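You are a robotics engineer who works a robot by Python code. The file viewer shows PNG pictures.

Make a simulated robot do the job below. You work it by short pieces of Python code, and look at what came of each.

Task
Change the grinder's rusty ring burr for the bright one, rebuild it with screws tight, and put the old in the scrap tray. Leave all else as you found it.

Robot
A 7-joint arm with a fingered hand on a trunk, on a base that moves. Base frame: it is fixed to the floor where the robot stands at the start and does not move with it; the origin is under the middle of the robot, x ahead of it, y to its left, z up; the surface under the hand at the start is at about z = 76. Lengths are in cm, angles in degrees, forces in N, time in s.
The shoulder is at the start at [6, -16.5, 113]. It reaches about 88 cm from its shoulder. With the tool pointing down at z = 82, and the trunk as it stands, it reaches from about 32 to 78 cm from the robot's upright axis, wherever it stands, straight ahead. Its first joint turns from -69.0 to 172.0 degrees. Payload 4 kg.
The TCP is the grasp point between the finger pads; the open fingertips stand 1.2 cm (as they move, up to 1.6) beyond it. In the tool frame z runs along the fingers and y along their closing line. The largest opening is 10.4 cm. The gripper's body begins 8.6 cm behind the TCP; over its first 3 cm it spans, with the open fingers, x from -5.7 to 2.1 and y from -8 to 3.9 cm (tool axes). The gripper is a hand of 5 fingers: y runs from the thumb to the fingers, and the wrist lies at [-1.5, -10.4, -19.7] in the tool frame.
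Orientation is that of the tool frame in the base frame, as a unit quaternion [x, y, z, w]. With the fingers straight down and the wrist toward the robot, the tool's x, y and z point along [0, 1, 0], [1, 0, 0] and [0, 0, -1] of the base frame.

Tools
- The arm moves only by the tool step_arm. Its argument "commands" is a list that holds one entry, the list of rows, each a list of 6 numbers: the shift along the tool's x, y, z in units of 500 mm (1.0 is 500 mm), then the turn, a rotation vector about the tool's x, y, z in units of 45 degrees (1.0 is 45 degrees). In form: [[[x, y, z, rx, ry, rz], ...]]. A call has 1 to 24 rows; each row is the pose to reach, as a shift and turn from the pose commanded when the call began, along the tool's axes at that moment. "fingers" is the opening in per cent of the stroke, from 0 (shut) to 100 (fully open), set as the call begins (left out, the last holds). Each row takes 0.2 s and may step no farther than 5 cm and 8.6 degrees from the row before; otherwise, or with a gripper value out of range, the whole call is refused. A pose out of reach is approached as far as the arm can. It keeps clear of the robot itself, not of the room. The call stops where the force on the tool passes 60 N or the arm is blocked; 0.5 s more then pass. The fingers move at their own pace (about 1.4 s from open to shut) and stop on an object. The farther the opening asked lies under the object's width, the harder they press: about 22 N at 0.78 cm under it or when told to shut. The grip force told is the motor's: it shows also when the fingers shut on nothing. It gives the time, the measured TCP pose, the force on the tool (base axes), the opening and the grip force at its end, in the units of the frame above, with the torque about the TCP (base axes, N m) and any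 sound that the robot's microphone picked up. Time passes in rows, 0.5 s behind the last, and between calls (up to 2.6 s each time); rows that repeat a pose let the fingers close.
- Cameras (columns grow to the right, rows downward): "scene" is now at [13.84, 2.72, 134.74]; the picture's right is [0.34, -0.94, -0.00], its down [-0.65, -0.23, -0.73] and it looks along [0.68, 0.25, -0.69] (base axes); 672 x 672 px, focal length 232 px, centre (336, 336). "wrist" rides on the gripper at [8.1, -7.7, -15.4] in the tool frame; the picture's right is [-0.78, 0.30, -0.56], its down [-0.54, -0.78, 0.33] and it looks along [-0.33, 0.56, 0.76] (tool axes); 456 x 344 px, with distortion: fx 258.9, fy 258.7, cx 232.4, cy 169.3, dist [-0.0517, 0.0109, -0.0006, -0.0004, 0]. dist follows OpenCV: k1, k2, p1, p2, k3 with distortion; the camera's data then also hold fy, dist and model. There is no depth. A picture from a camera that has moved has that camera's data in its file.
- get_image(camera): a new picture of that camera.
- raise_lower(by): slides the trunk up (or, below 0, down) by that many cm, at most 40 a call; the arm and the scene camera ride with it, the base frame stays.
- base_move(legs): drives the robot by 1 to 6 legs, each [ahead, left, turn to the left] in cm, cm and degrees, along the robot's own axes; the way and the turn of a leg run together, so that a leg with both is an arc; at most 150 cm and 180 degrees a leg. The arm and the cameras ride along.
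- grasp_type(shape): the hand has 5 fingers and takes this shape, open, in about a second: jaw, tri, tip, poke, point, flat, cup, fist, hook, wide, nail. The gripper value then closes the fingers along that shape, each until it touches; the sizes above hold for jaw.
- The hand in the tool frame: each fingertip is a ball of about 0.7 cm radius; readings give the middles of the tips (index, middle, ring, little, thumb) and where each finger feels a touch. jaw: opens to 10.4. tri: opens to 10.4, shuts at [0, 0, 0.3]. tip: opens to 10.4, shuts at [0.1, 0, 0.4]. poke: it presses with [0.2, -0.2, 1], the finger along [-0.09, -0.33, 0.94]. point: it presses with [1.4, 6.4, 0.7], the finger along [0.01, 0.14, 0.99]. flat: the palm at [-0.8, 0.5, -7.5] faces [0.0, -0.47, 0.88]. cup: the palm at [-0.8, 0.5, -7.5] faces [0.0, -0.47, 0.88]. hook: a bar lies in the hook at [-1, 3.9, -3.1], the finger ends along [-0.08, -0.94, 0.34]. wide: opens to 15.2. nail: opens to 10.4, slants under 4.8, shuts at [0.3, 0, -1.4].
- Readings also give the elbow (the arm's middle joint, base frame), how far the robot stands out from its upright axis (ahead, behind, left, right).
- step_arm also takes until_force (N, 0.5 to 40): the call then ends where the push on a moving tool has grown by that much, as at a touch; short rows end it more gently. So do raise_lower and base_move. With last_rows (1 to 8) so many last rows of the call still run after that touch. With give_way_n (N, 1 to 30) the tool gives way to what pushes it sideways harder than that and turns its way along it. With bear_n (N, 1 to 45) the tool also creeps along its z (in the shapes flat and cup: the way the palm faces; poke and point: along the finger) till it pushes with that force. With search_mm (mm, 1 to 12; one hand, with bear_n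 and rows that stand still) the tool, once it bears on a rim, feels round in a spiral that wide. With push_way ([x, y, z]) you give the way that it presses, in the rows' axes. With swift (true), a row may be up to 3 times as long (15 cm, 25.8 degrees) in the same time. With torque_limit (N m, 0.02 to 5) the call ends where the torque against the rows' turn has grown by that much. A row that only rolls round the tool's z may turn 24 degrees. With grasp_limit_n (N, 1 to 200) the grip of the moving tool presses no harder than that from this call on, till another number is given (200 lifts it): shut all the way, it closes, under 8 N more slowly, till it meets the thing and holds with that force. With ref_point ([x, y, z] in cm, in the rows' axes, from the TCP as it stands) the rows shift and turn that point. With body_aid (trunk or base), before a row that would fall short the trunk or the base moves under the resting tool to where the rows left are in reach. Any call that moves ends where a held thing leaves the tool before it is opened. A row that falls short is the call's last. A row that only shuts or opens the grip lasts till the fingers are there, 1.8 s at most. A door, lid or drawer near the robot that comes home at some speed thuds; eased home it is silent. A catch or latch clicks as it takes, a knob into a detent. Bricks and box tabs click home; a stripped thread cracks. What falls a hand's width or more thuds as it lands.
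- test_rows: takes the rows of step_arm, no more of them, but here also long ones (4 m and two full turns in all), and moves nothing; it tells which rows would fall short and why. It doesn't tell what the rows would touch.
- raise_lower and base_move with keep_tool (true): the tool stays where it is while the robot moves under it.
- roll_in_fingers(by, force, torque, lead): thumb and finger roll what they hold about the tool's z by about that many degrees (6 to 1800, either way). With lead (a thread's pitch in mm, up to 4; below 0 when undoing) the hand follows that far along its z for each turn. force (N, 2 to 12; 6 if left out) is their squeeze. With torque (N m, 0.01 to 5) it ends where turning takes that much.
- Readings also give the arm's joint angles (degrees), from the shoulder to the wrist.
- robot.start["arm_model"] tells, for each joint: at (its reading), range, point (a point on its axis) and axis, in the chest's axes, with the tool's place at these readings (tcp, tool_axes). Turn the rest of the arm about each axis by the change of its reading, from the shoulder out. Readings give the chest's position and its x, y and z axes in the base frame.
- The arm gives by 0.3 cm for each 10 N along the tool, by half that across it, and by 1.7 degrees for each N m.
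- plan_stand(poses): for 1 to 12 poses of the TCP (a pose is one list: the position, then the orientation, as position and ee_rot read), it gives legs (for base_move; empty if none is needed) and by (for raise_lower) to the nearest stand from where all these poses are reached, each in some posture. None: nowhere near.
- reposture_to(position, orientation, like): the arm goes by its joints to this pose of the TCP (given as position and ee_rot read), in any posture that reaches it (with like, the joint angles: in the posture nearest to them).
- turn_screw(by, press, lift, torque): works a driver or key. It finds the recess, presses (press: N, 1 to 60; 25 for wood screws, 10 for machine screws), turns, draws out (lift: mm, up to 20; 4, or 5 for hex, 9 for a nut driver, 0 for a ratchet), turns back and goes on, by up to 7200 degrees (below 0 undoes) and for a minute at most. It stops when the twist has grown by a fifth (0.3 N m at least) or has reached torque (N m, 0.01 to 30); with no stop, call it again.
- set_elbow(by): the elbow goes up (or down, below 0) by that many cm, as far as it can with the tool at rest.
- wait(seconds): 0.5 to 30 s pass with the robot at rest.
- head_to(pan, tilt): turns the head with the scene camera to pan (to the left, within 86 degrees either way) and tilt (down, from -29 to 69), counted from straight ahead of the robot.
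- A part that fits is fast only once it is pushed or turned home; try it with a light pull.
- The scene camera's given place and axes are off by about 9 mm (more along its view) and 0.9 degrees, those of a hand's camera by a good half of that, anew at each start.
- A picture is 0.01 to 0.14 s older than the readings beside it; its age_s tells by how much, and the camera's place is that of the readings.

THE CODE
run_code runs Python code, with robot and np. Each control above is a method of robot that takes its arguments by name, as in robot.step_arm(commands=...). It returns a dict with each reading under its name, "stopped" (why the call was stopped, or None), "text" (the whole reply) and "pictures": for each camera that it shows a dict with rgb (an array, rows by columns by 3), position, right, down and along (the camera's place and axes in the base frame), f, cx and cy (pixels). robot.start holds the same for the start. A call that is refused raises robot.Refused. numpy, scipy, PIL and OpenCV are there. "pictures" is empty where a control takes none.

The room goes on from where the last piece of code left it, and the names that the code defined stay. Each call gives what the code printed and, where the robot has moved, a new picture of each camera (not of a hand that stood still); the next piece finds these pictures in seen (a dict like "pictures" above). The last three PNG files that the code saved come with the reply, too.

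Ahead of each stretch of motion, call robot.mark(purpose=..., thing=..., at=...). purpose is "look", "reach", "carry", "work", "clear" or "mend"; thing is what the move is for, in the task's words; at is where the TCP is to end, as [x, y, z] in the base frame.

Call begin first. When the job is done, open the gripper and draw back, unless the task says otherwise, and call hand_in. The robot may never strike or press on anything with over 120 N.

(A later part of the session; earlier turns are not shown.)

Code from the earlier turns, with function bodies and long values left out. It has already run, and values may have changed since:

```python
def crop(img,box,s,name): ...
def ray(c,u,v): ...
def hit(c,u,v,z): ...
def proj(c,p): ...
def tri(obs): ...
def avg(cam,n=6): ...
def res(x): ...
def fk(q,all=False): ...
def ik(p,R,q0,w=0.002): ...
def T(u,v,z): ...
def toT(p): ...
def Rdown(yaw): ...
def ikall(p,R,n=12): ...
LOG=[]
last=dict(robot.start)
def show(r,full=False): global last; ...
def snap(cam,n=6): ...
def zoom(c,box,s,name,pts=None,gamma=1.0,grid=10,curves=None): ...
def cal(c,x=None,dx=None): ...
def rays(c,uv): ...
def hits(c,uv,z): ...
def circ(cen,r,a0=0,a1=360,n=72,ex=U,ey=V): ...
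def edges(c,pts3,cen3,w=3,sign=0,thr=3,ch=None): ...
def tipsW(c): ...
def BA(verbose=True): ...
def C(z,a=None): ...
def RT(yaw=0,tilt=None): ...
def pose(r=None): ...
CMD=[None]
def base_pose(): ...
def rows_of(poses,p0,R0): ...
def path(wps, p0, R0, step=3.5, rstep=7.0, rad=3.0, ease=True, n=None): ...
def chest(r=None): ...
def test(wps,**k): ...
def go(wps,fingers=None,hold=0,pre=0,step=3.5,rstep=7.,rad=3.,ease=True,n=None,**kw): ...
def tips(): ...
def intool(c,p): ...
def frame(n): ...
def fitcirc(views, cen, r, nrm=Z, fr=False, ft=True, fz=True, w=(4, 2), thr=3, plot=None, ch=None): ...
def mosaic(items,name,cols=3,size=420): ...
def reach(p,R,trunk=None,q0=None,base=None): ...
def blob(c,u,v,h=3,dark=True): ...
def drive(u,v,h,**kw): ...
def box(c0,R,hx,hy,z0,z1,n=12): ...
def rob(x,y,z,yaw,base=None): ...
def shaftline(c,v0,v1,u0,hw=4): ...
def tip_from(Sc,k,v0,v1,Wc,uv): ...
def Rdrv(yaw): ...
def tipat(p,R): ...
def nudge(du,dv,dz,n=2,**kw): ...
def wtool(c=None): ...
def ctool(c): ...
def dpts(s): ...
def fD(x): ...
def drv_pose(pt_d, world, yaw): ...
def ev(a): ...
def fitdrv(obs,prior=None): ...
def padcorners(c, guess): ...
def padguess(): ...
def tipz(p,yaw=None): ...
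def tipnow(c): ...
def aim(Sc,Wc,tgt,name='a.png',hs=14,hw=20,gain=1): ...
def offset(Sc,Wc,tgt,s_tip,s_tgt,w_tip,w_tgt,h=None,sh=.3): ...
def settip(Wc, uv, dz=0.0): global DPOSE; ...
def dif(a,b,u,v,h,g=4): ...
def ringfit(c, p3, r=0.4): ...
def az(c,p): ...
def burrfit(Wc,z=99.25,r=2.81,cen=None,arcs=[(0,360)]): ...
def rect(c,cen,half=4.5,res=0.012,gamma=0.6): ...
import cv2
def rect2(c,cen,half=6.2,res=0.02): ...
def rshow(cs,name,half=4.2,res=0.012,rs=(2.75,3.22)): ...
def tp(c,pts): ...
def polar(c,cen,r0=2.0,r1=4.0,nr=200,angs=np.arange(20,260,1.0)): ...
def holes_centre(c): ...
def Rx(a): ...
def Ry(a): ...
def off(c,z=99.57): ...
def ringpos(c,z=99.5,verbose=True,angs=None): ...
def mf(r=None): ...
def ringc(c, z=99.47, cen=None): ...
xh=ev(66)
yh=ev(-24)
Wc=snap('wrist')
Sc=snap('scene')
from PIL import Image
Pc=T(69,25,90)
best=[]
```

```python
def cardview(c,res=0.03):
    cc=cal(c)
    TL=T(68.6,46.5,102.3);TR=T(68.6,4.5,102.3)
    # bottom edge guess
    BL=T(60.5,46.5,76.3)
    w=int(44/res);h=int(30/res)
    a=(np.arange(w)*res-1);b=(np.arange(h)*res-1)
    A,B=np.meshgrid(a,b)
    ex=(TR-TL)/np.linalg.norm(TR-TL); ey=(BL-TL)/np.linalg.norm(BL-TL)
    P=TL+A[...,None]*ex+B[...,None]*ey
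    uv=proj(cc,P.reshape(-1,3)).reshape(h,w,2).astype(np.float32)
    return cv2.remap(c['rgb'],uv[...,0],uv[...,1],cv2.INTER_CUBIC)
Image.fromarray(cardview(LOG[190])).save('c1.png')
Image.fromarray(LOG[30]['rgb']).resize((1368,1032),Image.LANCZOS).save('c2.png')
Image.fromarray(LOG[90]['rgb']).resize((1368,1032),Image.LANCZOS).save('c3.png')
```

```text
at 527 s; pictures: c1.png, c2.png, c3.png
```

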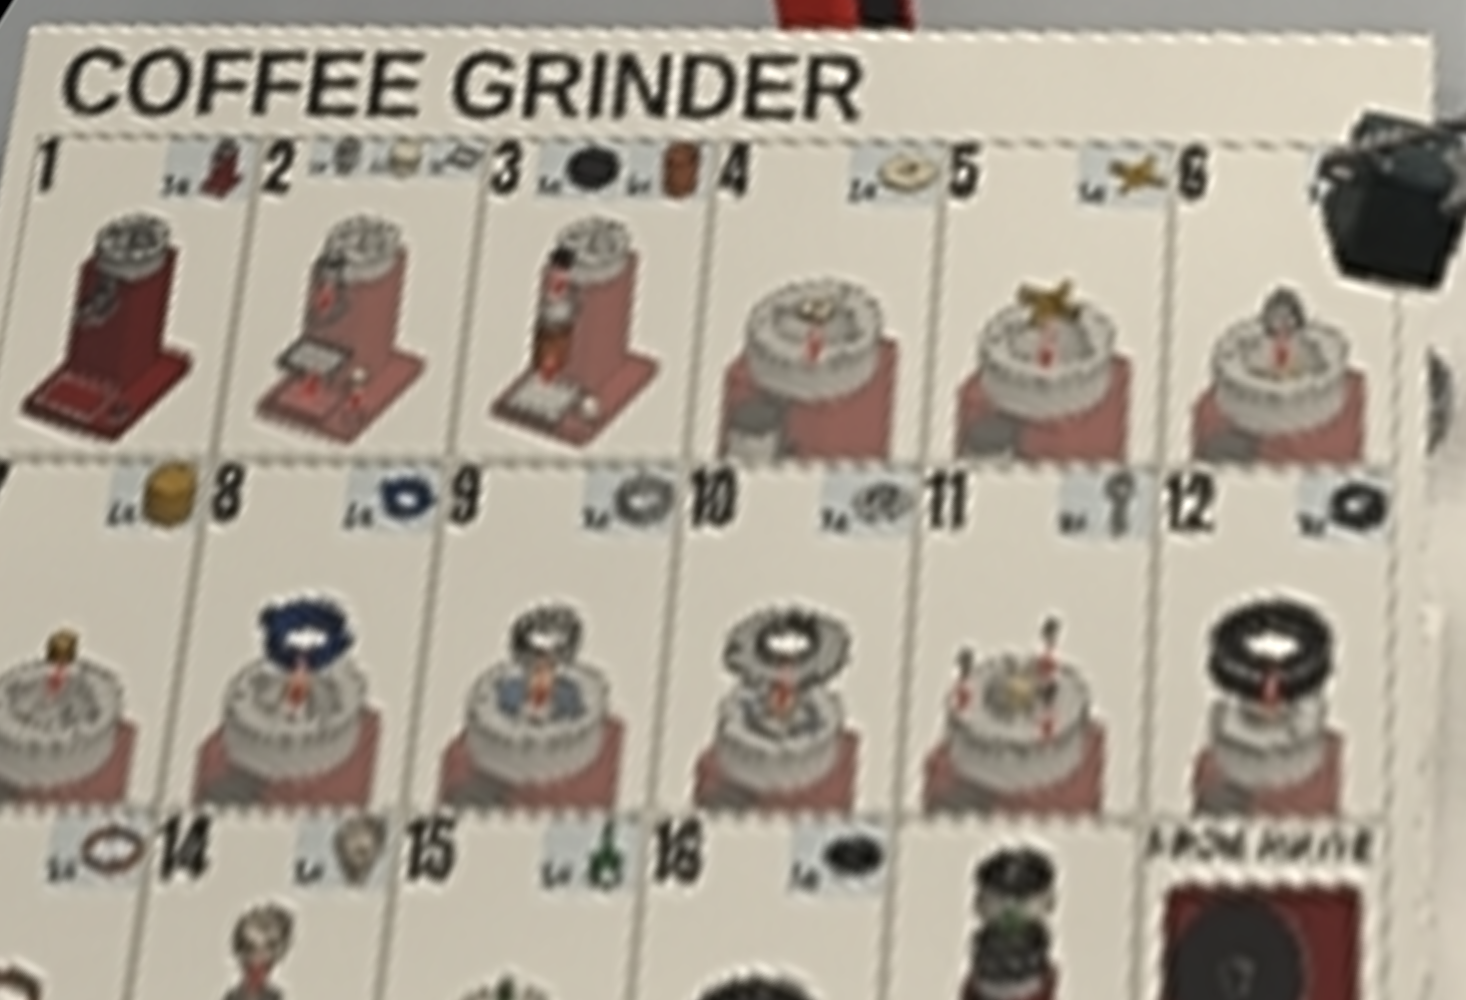

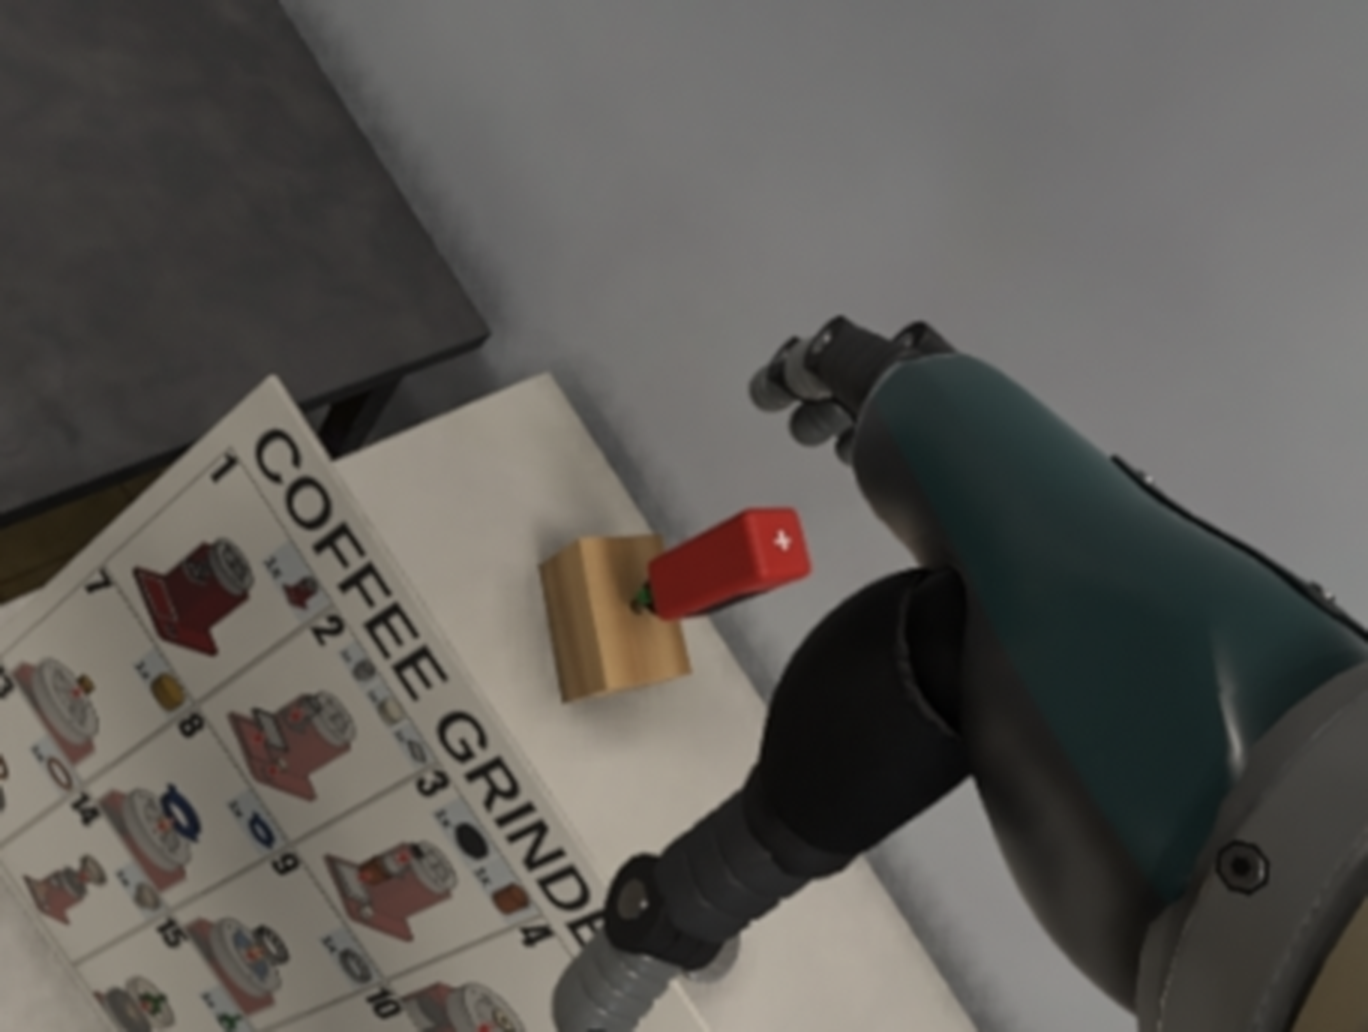

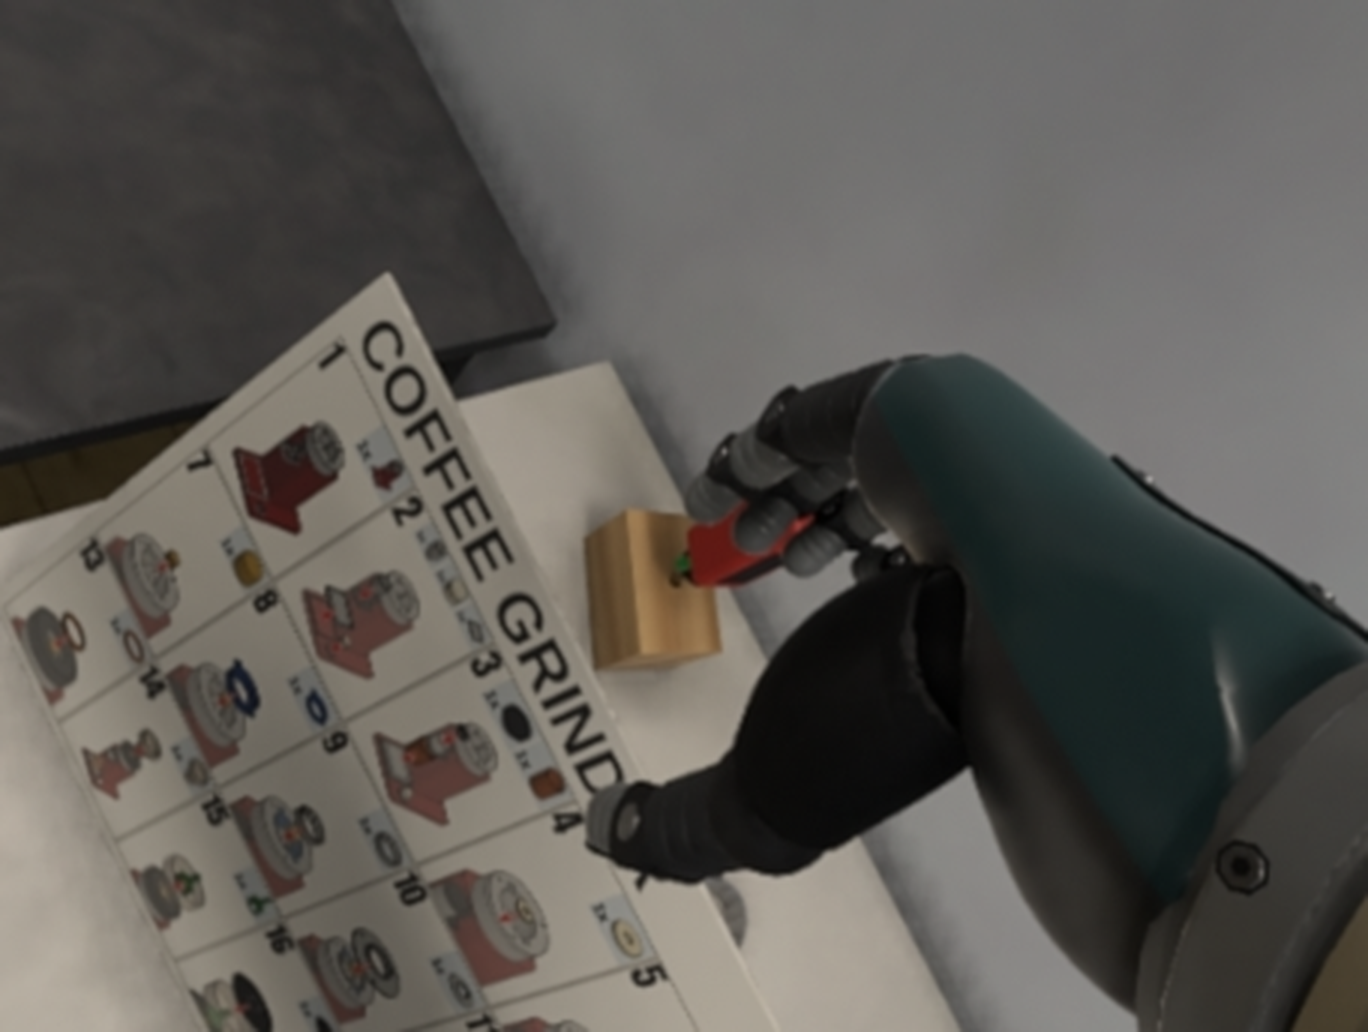

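```python
tips(); print(last['text'])
d=off(Wc,99.47)
for i in (180,181,182,183,184,185,187,189):
    c=LOG[i]; ce=burrfit(c,z=99.47,r=2.73)+c['R']@np.array([0.1,-0.14,0]); print(i,toT(ce),toT(c['tcp']),c['tips'][0],c['tips'][4])
```

```text
tips [[-0.01, 1.94, 0.38], [-0.84, -0.43, -4.77], [-2.43, -0.69, -5.55], [-3.67, -0.79, -6.19], [0.04, -2.0, 0.24]] q [-30.1, 141.5, 36.2, 130.4, 86.8, -98.3, 89.9] elbow [ 36.43 -26.31 132.47] trunkz 109.85
clock: 526.7
position: [54.11, 9.44, 100.76]
ee_rot: [0.663, 0.678, -0.214, 0.234]
contact_force: [0.4, -0.7, -0.5]
ft_torque: [-0.02, -0.02, -0.01]
gripper_width: 2.24
finger_force: 0.1
shape: tip
fingertips: [[-0.01, 1.94, 0.38], [-0.84, -0.43, -4.77], [-2.43, -0.69, -5.55], [-3.67, -0.79, -6.19], [0.04, -2.0, 0.24]]
joint angles: [-30.1, 141.5, 36.2, 130.4, 86.8, -98.3, 89.9]
elbow: [44.18, -8.22, 132.47]
joints allow a turn about the tool's z of: [30.0, -180.0]
trunk travel left (down, up): [-59.2, 31.8]
robot x, y, heading: [6.11, 9.39, 35.8]
stands out: [46.2, 24.0, 24.0, 44.8]
chest position: [6.06, 9.23, 109.85]
chest axes: [[0.8145, 0.5802, -0.0019], [-0.5802, 0.8145, 0.0026], [0.003, -0.001, 1.0]]
head pan, tilt: [-29.9, 45.0]
stopped in row 6: the held thing left the tool; the commanded pose is now the measured one
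circle [ 53.35 -15.    99.47] tilt [-0.  0.] r 2.73 n [47] med res 0.23
index corner x -0.24 y 1.78 z 99.64 | thumb corner x -0.20 y -2.73 z 99.59
circle [ 52.88 -14.85  99.47] tilt [-0.  0.] r 2.73 n [50] med res 0.35
180 [ 52.84 -14.69  99.43] [ 51.95 -16.16 101.05] [0.01, 1.86, 0.36] [0.01, -2.05, 0.34]
circle [ 53.15 -14.79  99.47] tilt [-0.  0.] r 2.73 n [41] med res 0.21
181 [ 53.1  -14.63  99.43] [ 52.93 -14.76 100.59] [-0.09, 2.39, 0.47] [-0.4, -2.29, 0.3]
circle [ 53.1  -14.84  99.47] tilt [-0.  0.] r 2.73 n [44] med res 0.16
182 [ 53.03 -14.69  99.43] [ 53.3  -14.19 100.45] [-0.13, 2.52, 0.39] [-0.63, -2.33, 0.28]
circle [ 53.24 -14.7   99.47] tilt [-0.  0.] r 2.73 n [47] med res 0.16
183 [ 53.16 -14.56  99.43] [ 53.28 -14.19 100.48] [-0.13, 2.52, 0.39] [-0.52, -2.41, 0.3]
circle [ 53.22 -14.69  99.47] tilt [-0.  0.] r 2.73 n [44] med res 0.21
184 [ 53.13 -14.54  99.43] [ 53.16 -14.39 100.49] [-0.13, 2.52, 0.39] [-0.31, -2.44, 0.42]
circle [ 53.09 -14.98  99.47] tilt [-0.  0.] r 2.73 n [48] med res 0.24
185 [ 53.   -14.86  99.41] [ 53.29 -14.24 100.34] [-0.06, 2.38, 0.41] [-0.31, -2.44, 0.42]
circle [ 53.33 -15.01  99.47] tilt [-0.  0.] r 2.73 n [47] med res 0.19
187 [ 53.24 -14.88  99.41] [ 52.95 -14.59 100.76] [-0.01, 1.94, 0.38] [0.04, -2.0, 0.24]
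circle [ 53.35 -15.    99.47] tilt [-0.  0.] r 2.73 n [47] med res 0.23
189 [ 53.25 -14.87  99.41] [ 52.95 -14.59 100.76] [-0.01, 1.94, 0.38] [0.04, -2.0, 0.24]
at 527 s; pictures: none, as the robot has not moved
```

```python
AX=T(53.03,-14.65,99.55)
R2=RT(-24)@Ry(-20)@Rx(-1)
pm=AX+0.2*yh+np.array([0,0,0.25])
p=pm-R2@np.array([0.36,-0.08,1.12])
print(toT(p))
robot.mark(purpose='reach',thing='rusty ring burr in its carrier',at=list(map(float,p)))
CMD[0]=None
p0,R0=pose()
r=go([((p0+p)/2+np.array([0,0,0.25]),None),(p,R2)],fingers=41,hold=1,rstep=5)
Wc=snap('wrist'); tips(); d=off(Wc,99.47)
Image.fromarray(rect(Wc,T(53.05,-14.8,99.47),half=4.8,res=0.012)).save('r1.png')
```

```text
[ 53.29 -14.71 100.98]
t 528.3 T [ 53.41 -14.79 101.16] yaw -23.8 z [-0.12 -0.32 -0.94] F [0.17 0.36 0.4 ] M [-0.01 -0.02 -0.02] w 4.05 ff 0.0 stop None
    joints allow a turn about the tool's z of: [70.0, -220.0]
tips [[0.09, 2.81, 0.37], [-0.96, -0.32, -4.66], [-2.43, -0.69, -5.55], [-3.67, -0.79, -6.19], [0.01, -2.99, 0.27]] q [-22.7, 128.1, 35.2, 134.2, 83.0, -92.5, 91.0] elbow [ 32.33 -32.99 129.73] trunkz 109.96
circle [ 53.24 -14.86  99.47] tilt [-0.  0.] r 2.73 n [53] med res 0.23
index corner x 0.11 y 3.30 z 99.96 | thumb corner x 0.00 y -3.07 z 99.92
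at 528 s; pictures: scene, wrist, r1.png
```

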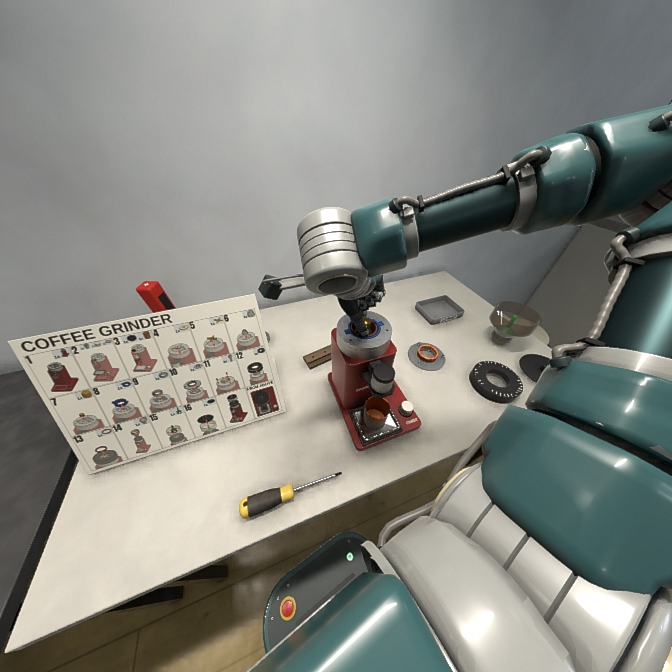

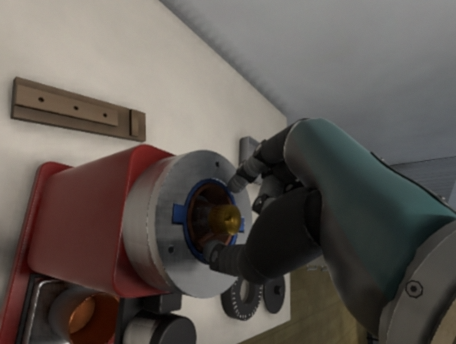

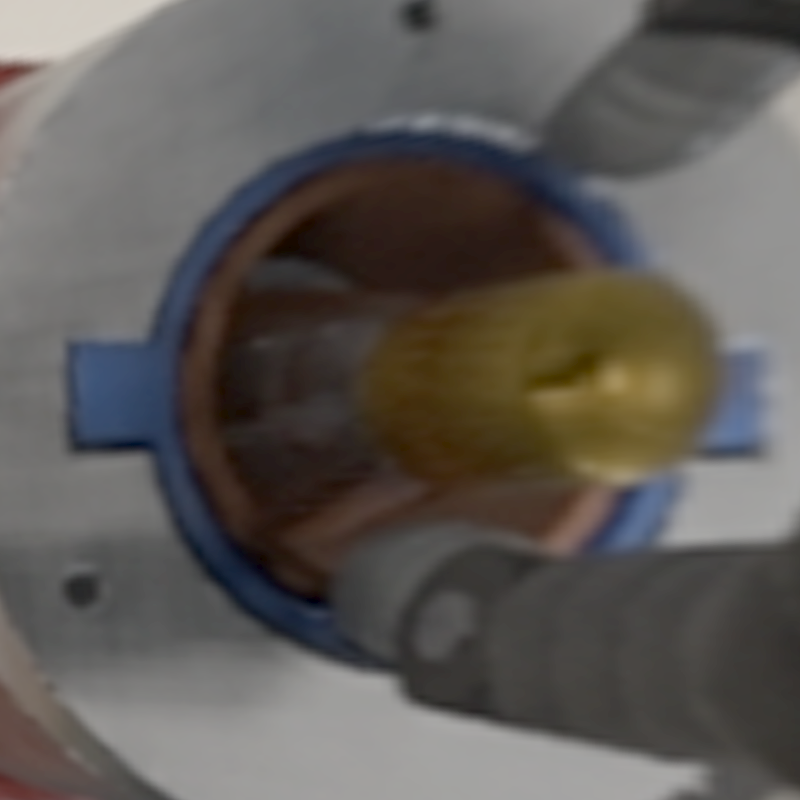

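```python
p,R=base_pose(); pw=list(R.T@[0,0,-1])
robot.mark(purpose='work',thing='rusty ring burr in its carrier',at=list(map(float,p+[0,0,-0.45])))
r=go([(p+[0,0,-0.3],R)],n=2,hold=5,bear_n=6,push_way=pw); mf(r); tips()
def cor():
    p,R=pose(); t=np.array(last['fingertips'])
    ci=p+R@(t[0]+[0.40,0.20,0.78])-AX; ct=p+R@(t[4]+[0.38,-0.37,0.85])-AX
    print('   vs axis: index x %.2f y %.2f z %.2f | thumb x %.2f y %.2f z %.2f'%(ci@xh,ci@yh,ci[2],ct@xh,ct@yh,ct[2]))
cor()
p,R=pose()
r=go([(p+0.4*yh,R)],n=3,hold=3,bear_n=6,push_way=pw); mf(r); tips(); cor()
Wc=snap('wrist'); d=off(Wc,99.47)
Image.fromarray(rect(Wc,T(53.05,-14.8,99.47),half=4.8,res=0.012)).save('r1.png')
```

```text
t 530.2 T [ 53.37 -14.76 100.79] yaw -23.9 z [-0.12 -0.33 -0.94] F [-1.12 -1.9   7.6 ] M [-0.1  -0.15 -0.05] w 4.16 ff 0.0 stop None
    mean force: [-0.36, -1.19, 7.0]
    touch: [[0.27, 2.93, 1.25], -, -, -, [0.47, -3.41, 0.93]]
    joints allow a turn about the tool's z of: [70.0, -220.0]
mean force x -1.2 y -0.4 z 7.0
tips [[0.09, 2.81, 0.37], [-0.96, -0.32, -4.66], [-2.43, -0.69, -5.55], [-3.67, -0.79, -6.19], [0.01, -2.99, 0.27]] q [-23.1, 128.3, 34.9, 134.4, 82.3, -92.3, 91.9] elbow [ 32.67 -32.95 129.32] trunkz 109.78
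   vs axis: index x 0.11 y 3.40 z 0.08 | thumb x 0.01 y -2.97 z -0.04
t 532.0 T [ 53.78 -14.83 100.88] yaw -23.8 z [-0.12 -0.32 -0.94] F [-2.04  1.07  6.5 ] M [-0.03 -0.07  0.01] w 4.24 ff 0.0 stop None
    mean force: [-2.71, 0.41, 6.21]
    touch: [[0.24, 3.09, 1.13], -, -, -, [0.29, -3.33, 1.06]]
    joints allow a turn about the tool's z of: [70.0, -220.0]
mean force x 0.5 y -2.7 z 6.2
tips [[0.09, 2.81, 0.37], [-0.96, -0.32, -4.66], [-2.43, -0.69, -5.55], [-3.67, -0.79, -6.19], [-0.04, -3.03, 0.35]] q [-23.1, 128.1, 34.7, 133.9, 82.0, -92.0, 91.1] elbow [ 32.7  -32.68 128.9 ] trunkz 109.62
   vs axis: index x 0.22 y 3.80 z 0.16 | thumb x 0.04 y -2.61 z -0.00
circle [ 53.21 -14.87  99.47] tilt [-0.  0.] r 2.73 n [46] med res 0.12
index corner x 0.26 y 3.68 z 99.71 | thumb corner x 0.08 y -2.72 z 99.55
at 532 s; pictures: scene, wrist, r1.png
```

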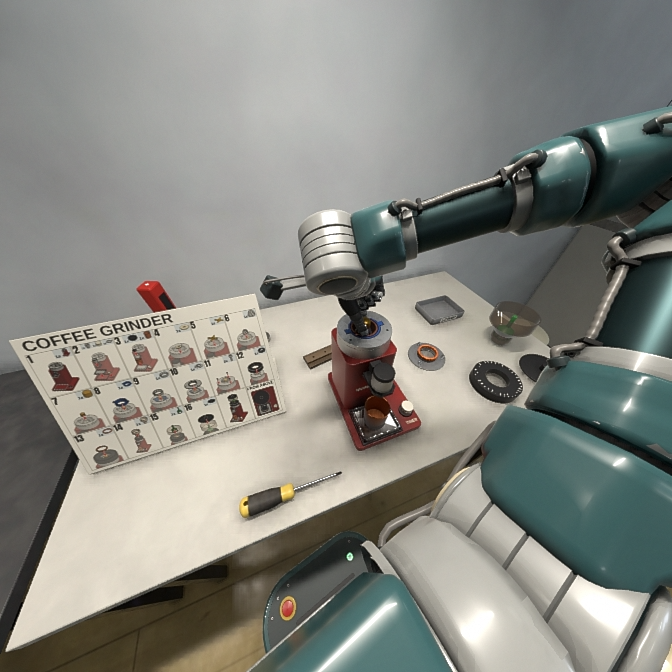

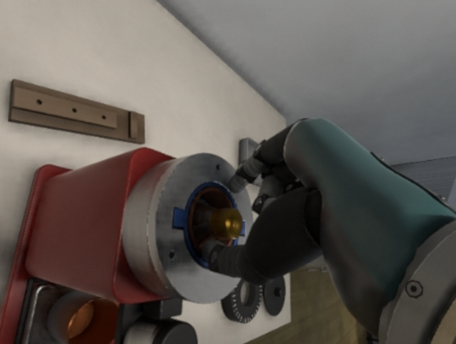

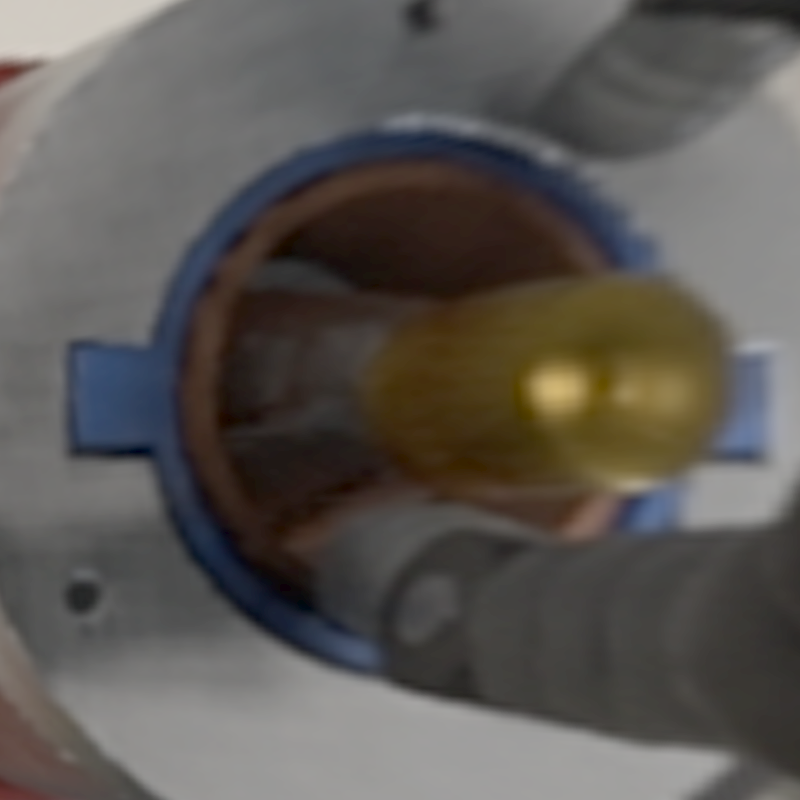

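```python
p,R=pose()
r=go([(p-0.5*yh-0.1*xh,R)],n=4,hold=3,bear_n=7,push_way=pw,fingers=37.5); mf(r); tips(); cor()
Wc=snap('wrist'); d=off(Wc,99.47)
Image.fromarray(rect(Wc,T(53.05,-14.8,99.47),half=4.8,res=0.012)).save('r1.png')
```

```text
t 533.8 T [ 53.36 -14.67 100.56] yaw -23.8 z [-0.12 -0.32 -0.94] F [0.16 0.81 8.5 ] M [-0.08 -0.13  0.03] w 3.8 ff 0.1 stop None
    mean force: [-0.78, 0.58, 5.95]
    touch: [[0.34, 2.99, 1.16], -, -, -, [0.21, -3.05, 1.02]]
    joints allow a turn about the tool's z of: [70.0, -220.0]
mean force x 0.6 y -0.8 z 6.0
tips [[-0.02, 2.72, 0.39], [-0.96, -0.32, -4.66], [-2.53, -0.75, -5.46], [-3.67, -0.79, -6.19], [0.08, -2.76, 0.19]] q [-23.0, 128.1, 34.7, 134.8, 82.1, -92.1, 92.0] elbow [ 32.58 -33.02 129.24] trunkz 109.63
   vs axis: index x 0.08 y 3.26 z -0.15 | thumb x 0.18 y -2.79 z -0.20
circle [ 53.12 -14.89  99.47] tilt [-0.  0.] r 2.73 n [45] med res 0.22
index corner x 0.17 y 3.22 z 99.40 | thumb corner x 0.27 y -2.83 z 99.35
at 534 s; pictures: scene, wrist, r1.png
```

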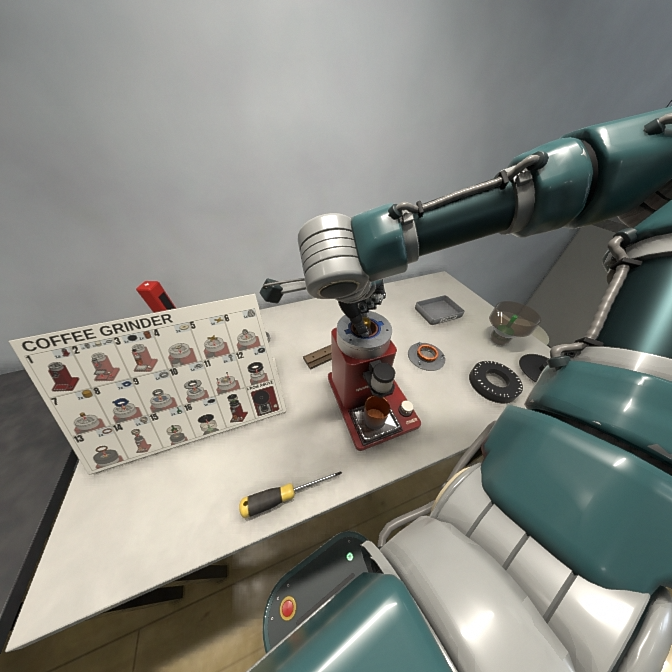

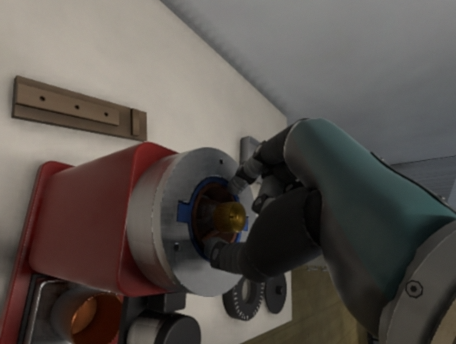

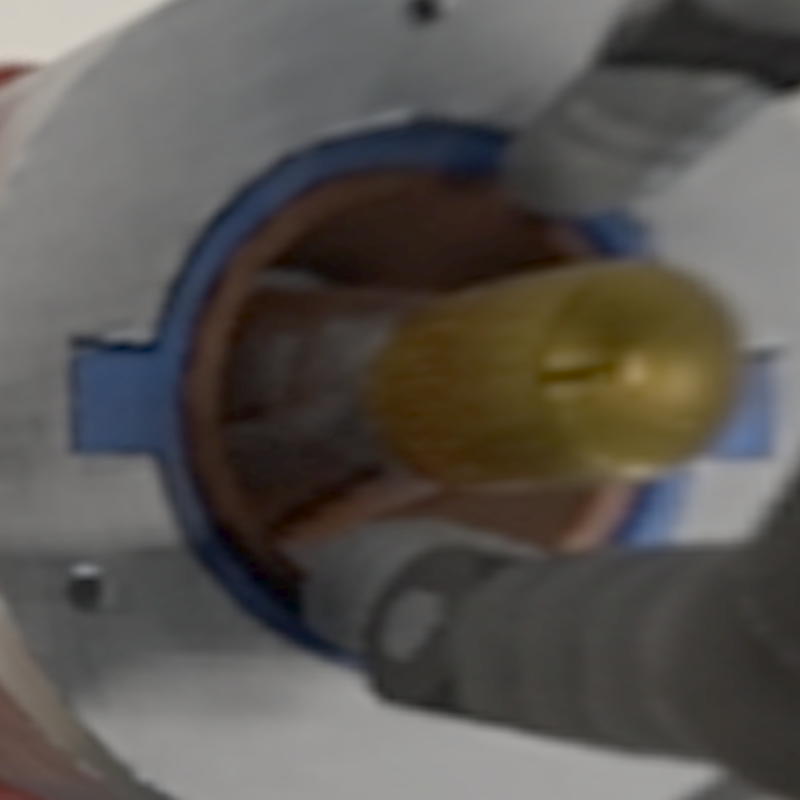

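```python
r=go([],hold=6,bear_n=10,push_way=pw,fingers=25,grasp_limit_n=7); mf(r); tips(); cor()
Wc=snap('wrist'); d=off(Wc,99.47)
Image.fromarray(rect(Wc,T(53.05,-14.8,99.47),half=4.8,res=0.012)).save('r1.png')
```

```text
t 535.4 T [ 53.4  -14.66 100.5 ] yaw -23.8 z [-0.12 -0.32 -0.94] F [0.21 0.68 9.3 ] M [-0.04 -0.06  0.03] w 3.59 ff 6.8 stop None
    mean force: [-1.21, 0.96, 9.29]
    touch: [[0.22, 2.89, 1.1], -, -, -, [0.12, -2.96, 1.08]]
    joints allow a turn about the tool's z of: [70.0, -220.0]
mean force x 1.0 y -1.2 z 9.3
tips [[-0.11, 2.57, 0.37], [-0.89, -0.26, -5.76], [-2.49, -0.61, -6.53], [-3.56, -0.53, -6.96], [-0.1, -2.71, 0.37]] q [-23.2, 128.2, 34.7, 134.7, 82.0, -92.0, 92.1] elbow [ 32.68 -32.98 129.49] trunkz 109.63
   vs axis: index x 0.03 y 3.14 z -0.16 | thumb x -0.02 y -2.71 z -0.37
circle [ 53.23 -14.86  99.47] tilt [-0.  0.] r 2.73 n [47] med res 0.15
index corner x 0.05 y 3.01 z 99.39 | thumb corner x 0.00 y -2.83 z 99.18
at 535 s; pictures: scene, wrist, r1.png
```

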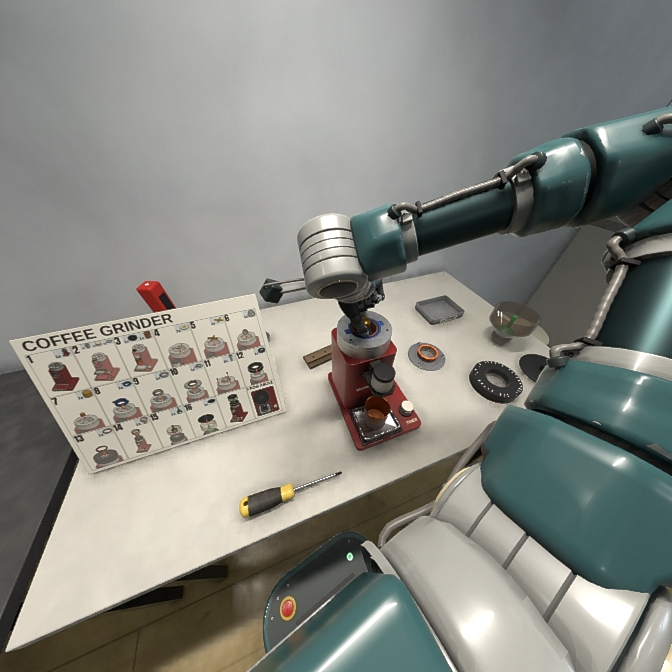

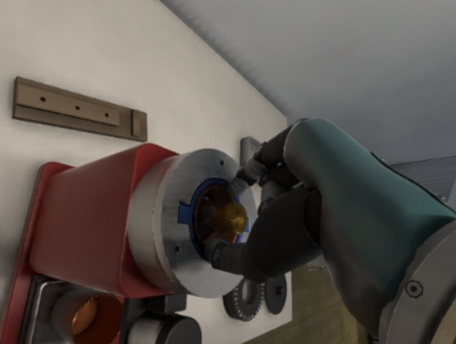

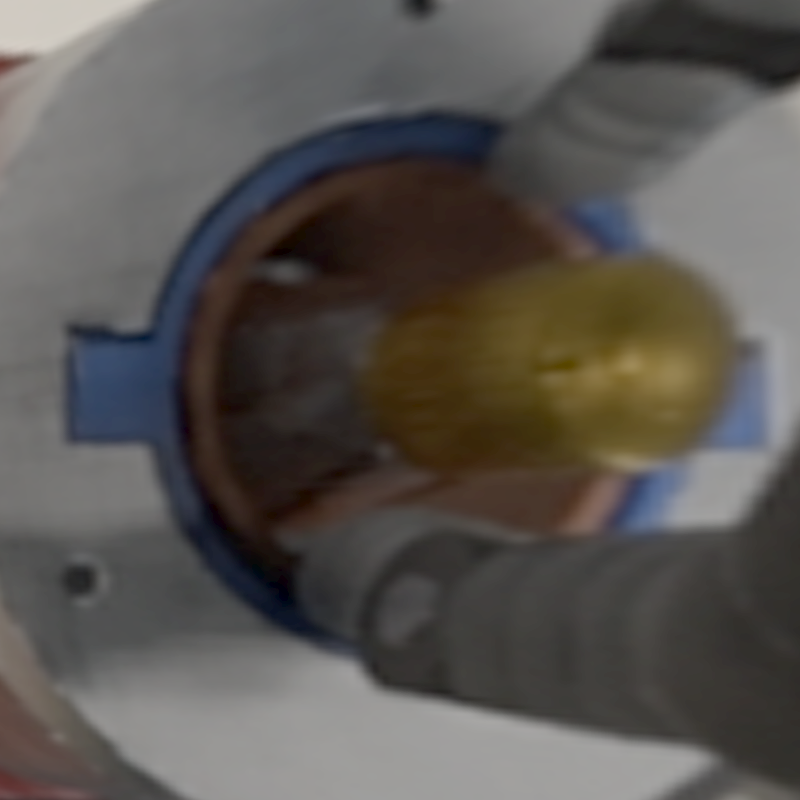

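```python
p,R=pose(); P_GRIP=p.copy()
robot.mark(purpose='carry',thing='rusty ring burr in its carrier',at=list(map(float,p+[0,0,0.9])))
r=go([(p-0.08*yh+0.06*xh+[0,0,1.3],R)],n=7,hold=2); mf(r); tips(); cor()
Wc=snap('wrist')
zoom(Wc,(150,150,280,280),7,'z1.png',gamma=0.65,grid=20)
```

```text
t 536.5 T [ 53.41 -14.77 100.67] yaw -23.6 z [-0.12 -0.32 -0.94] F [ 0.16  0.81 -0.4 ] M [-0.   -0.03  0.01] w 3.57 ff 7.1 stop stopped in row 4: the held thing left the tool; the commanded pose is now the measured one
    touch: [[0.23, 2.8, 1.18], -, -, -, [0.15, -3.08, 1.06]]
    joints allow a turn about the tool's z of: [70.0, -220.0]
    stopped in row 4: the held thing left the tool; the commanded pose is now the measured one
tips [[0.0, 2.38, 0.43], [-0.95, -0.19, -5.96], [-2.49, -0.42, -6.58], [-3.73, -0.44, -6.97], [-0.12, -2.81, 0.22]] q [-22.9, 128.2, 34.7, 134.6, 82.4, -92.0, 91.7] elbow [ 32.56 -32.93 129.63] trunkz 109.68
   vs axis: index x 0.02 y 3.00 z -0.10 | thumb x -0.10 y -2.76 z -0.04
at 540 s; pictures: scene, wrist, z1.png
```

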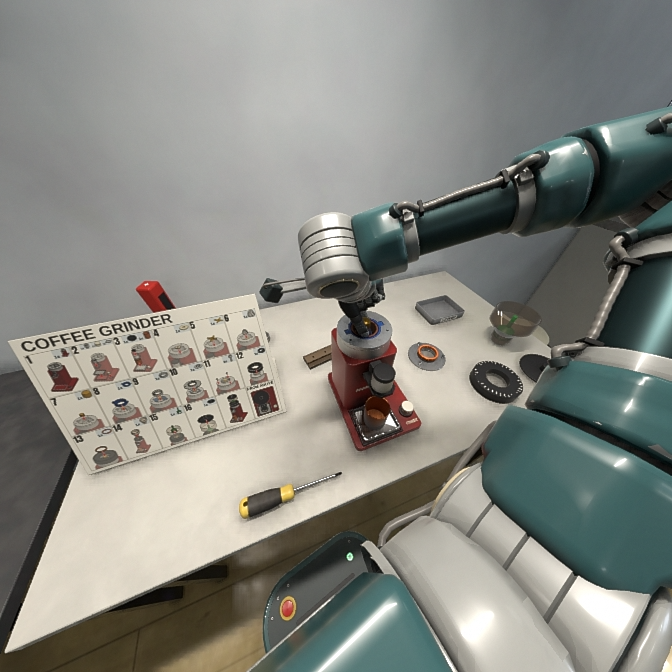

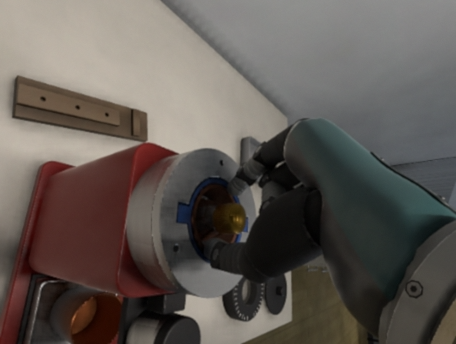

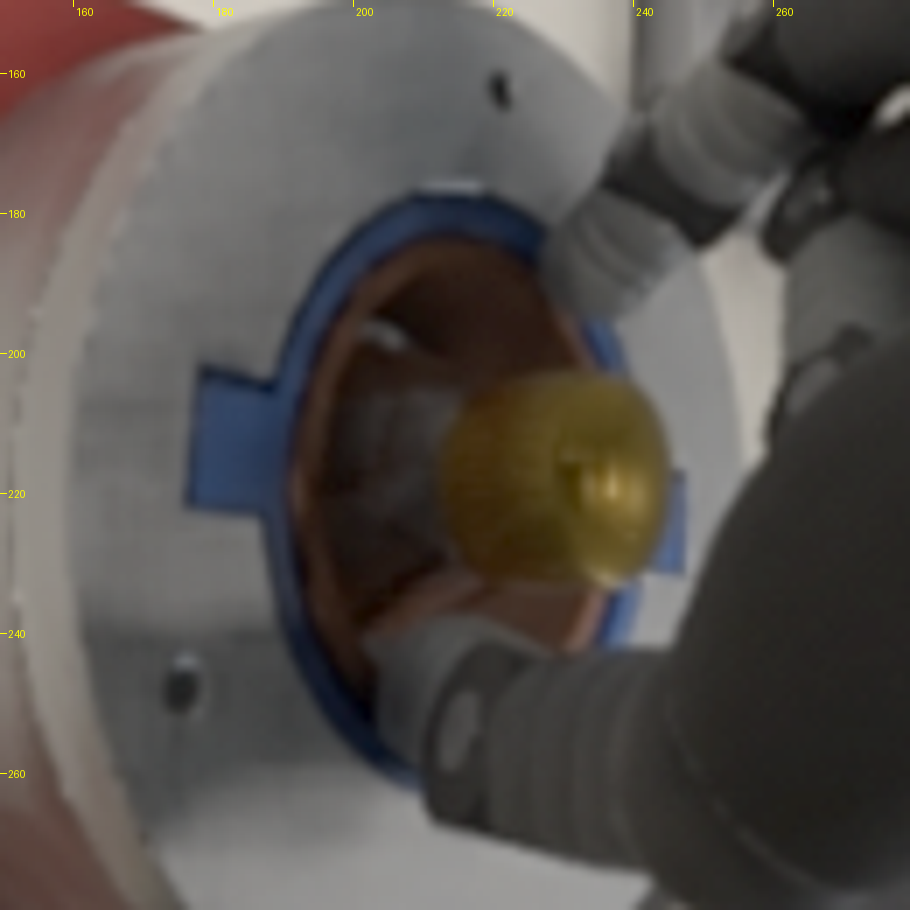

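```python
p,R=pose()
r=go([(p+[0,0,0.9],R)],n=5,hold=2); mf(r); tips(); cor()
Wc=snap('wrist')
zoom(Wc,(140,150,270,280),7,'z1.png',gamma=0.65,grid=20)
```

```text
t 544.2 T [ 53.31 -14.7  101.45] yaw -23.6 z [-0.12 -0.32 -0.94] F [-1.32  1.18  1.3 ] M [0.03 0.01 0.  ] w 2.48 ff 0.1 stop None
    mean force: [-2.01, 0.09, 0.73]
    touch: [-, -, -, -, [0.0, -1.34, 0.26]]
    joints allow a turn about the tool's z of: [70.0, -220.0]
mean force x 0.1 y -2.0 z 0.7
tips [[0.16, 1.7, 0.3], [-0.88, -0.3, -5.57], [-2.51, -0.53, -6.34], [-3.62, -0.55, -6.9], [-0.06, -1.96, 0.4]] q [-21.7, 128.2, 35.1, 134.1, 83.7, -92.5, 90.5] elbow [ 32.19 -32.99 129.47] trunkz 109.69
   vs axis: index x 0.24 y 2.20 z 0.74 | thumb x -0.08 y -2.02 z 0.56
at 544 s; pictures: scene, wrist, z1.png
```

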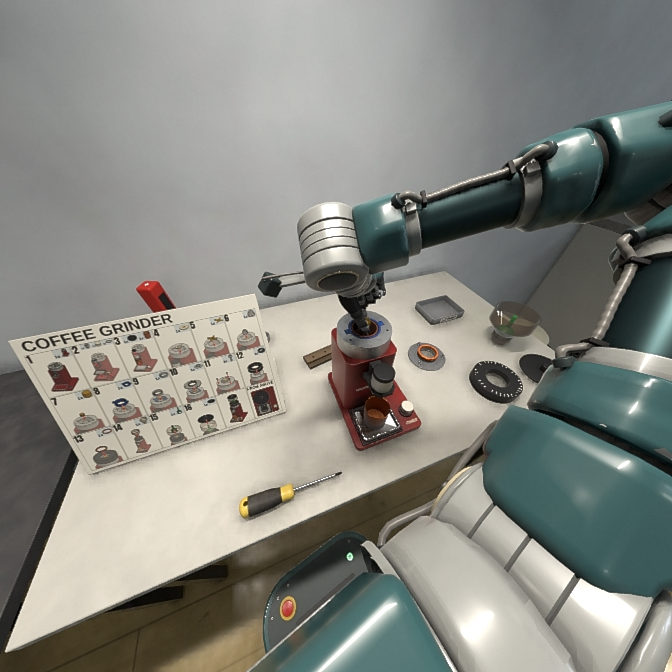

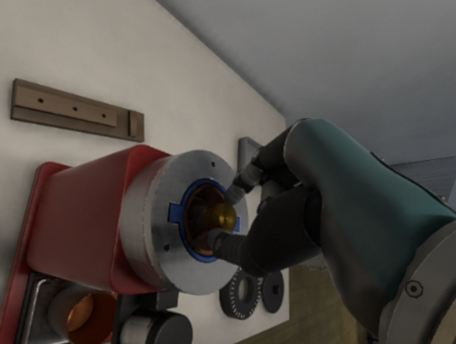

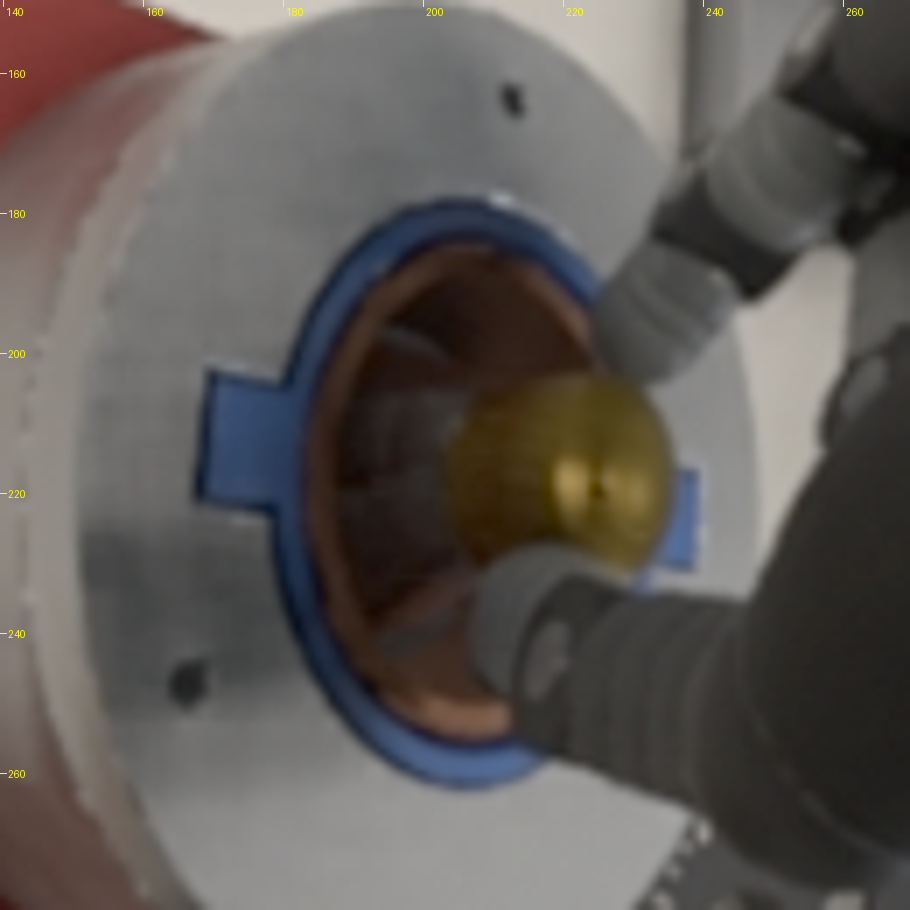

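```python
Wc=snap('wrist',10)
ce=burrfit(Wc,z=99.47,r=2.73)
def pol(c,cen,name=None,angs=np.arange(-60,300,1.0)):
    im,rr=polar(c,cen,1.9,3.9,200,angs)
    im=((im/255.).clip(0,1)**0.6*255).astype(np.uint8)
    im=cv2.resize(im,(len(angs)*4,400),interpolation=cv2.INTER_CUBIC)
    for r_ in (2.3,2.72,3.3): cv2.line(im,(0,int((r_-1.9)*200)),(20,int((r_-1.9)*200)),(255,255,0),1)
    for k,a in enumerate(angs):
        if a%30==0: cv2.putText(im,str(int(a)),(k*4,395),0,0.45,(255,255,0),1)
    return im
ims=[pol(Wc,ce)]
for c in LOG[-6:-1]:
    if c['cam']=='wrist': print(c['rd']['clock'])
for c in [LOG[-6],LOG[-4]]:
    ims.append(pol(c,burrfit(c,z=99.47,r=2.73)))
Image.fromarray(np.vstack(ims)).save('p.png')
Image.fromarray(rect(Wc,T(53.05,-14.8,99.47),half=4.8,res=0.012)).save('r1.png')
```

```text
circle [ 53.15 -15.04  99.47] tilt [-0.  0.] r 2.73 n [51] med res 0.19
532.0
533.8
535.4
536.5
544.2
circle [ 53.21 -14.87  99.47] tilt [-0.  0.] r 2.73 n [46] med res 0.12
circle [ 53.23 -14.86  99.47] tilt [-0.  0.] r 2.73 n [47] med res 0.15
at 544 s; pictures: p.png, r1.png
```

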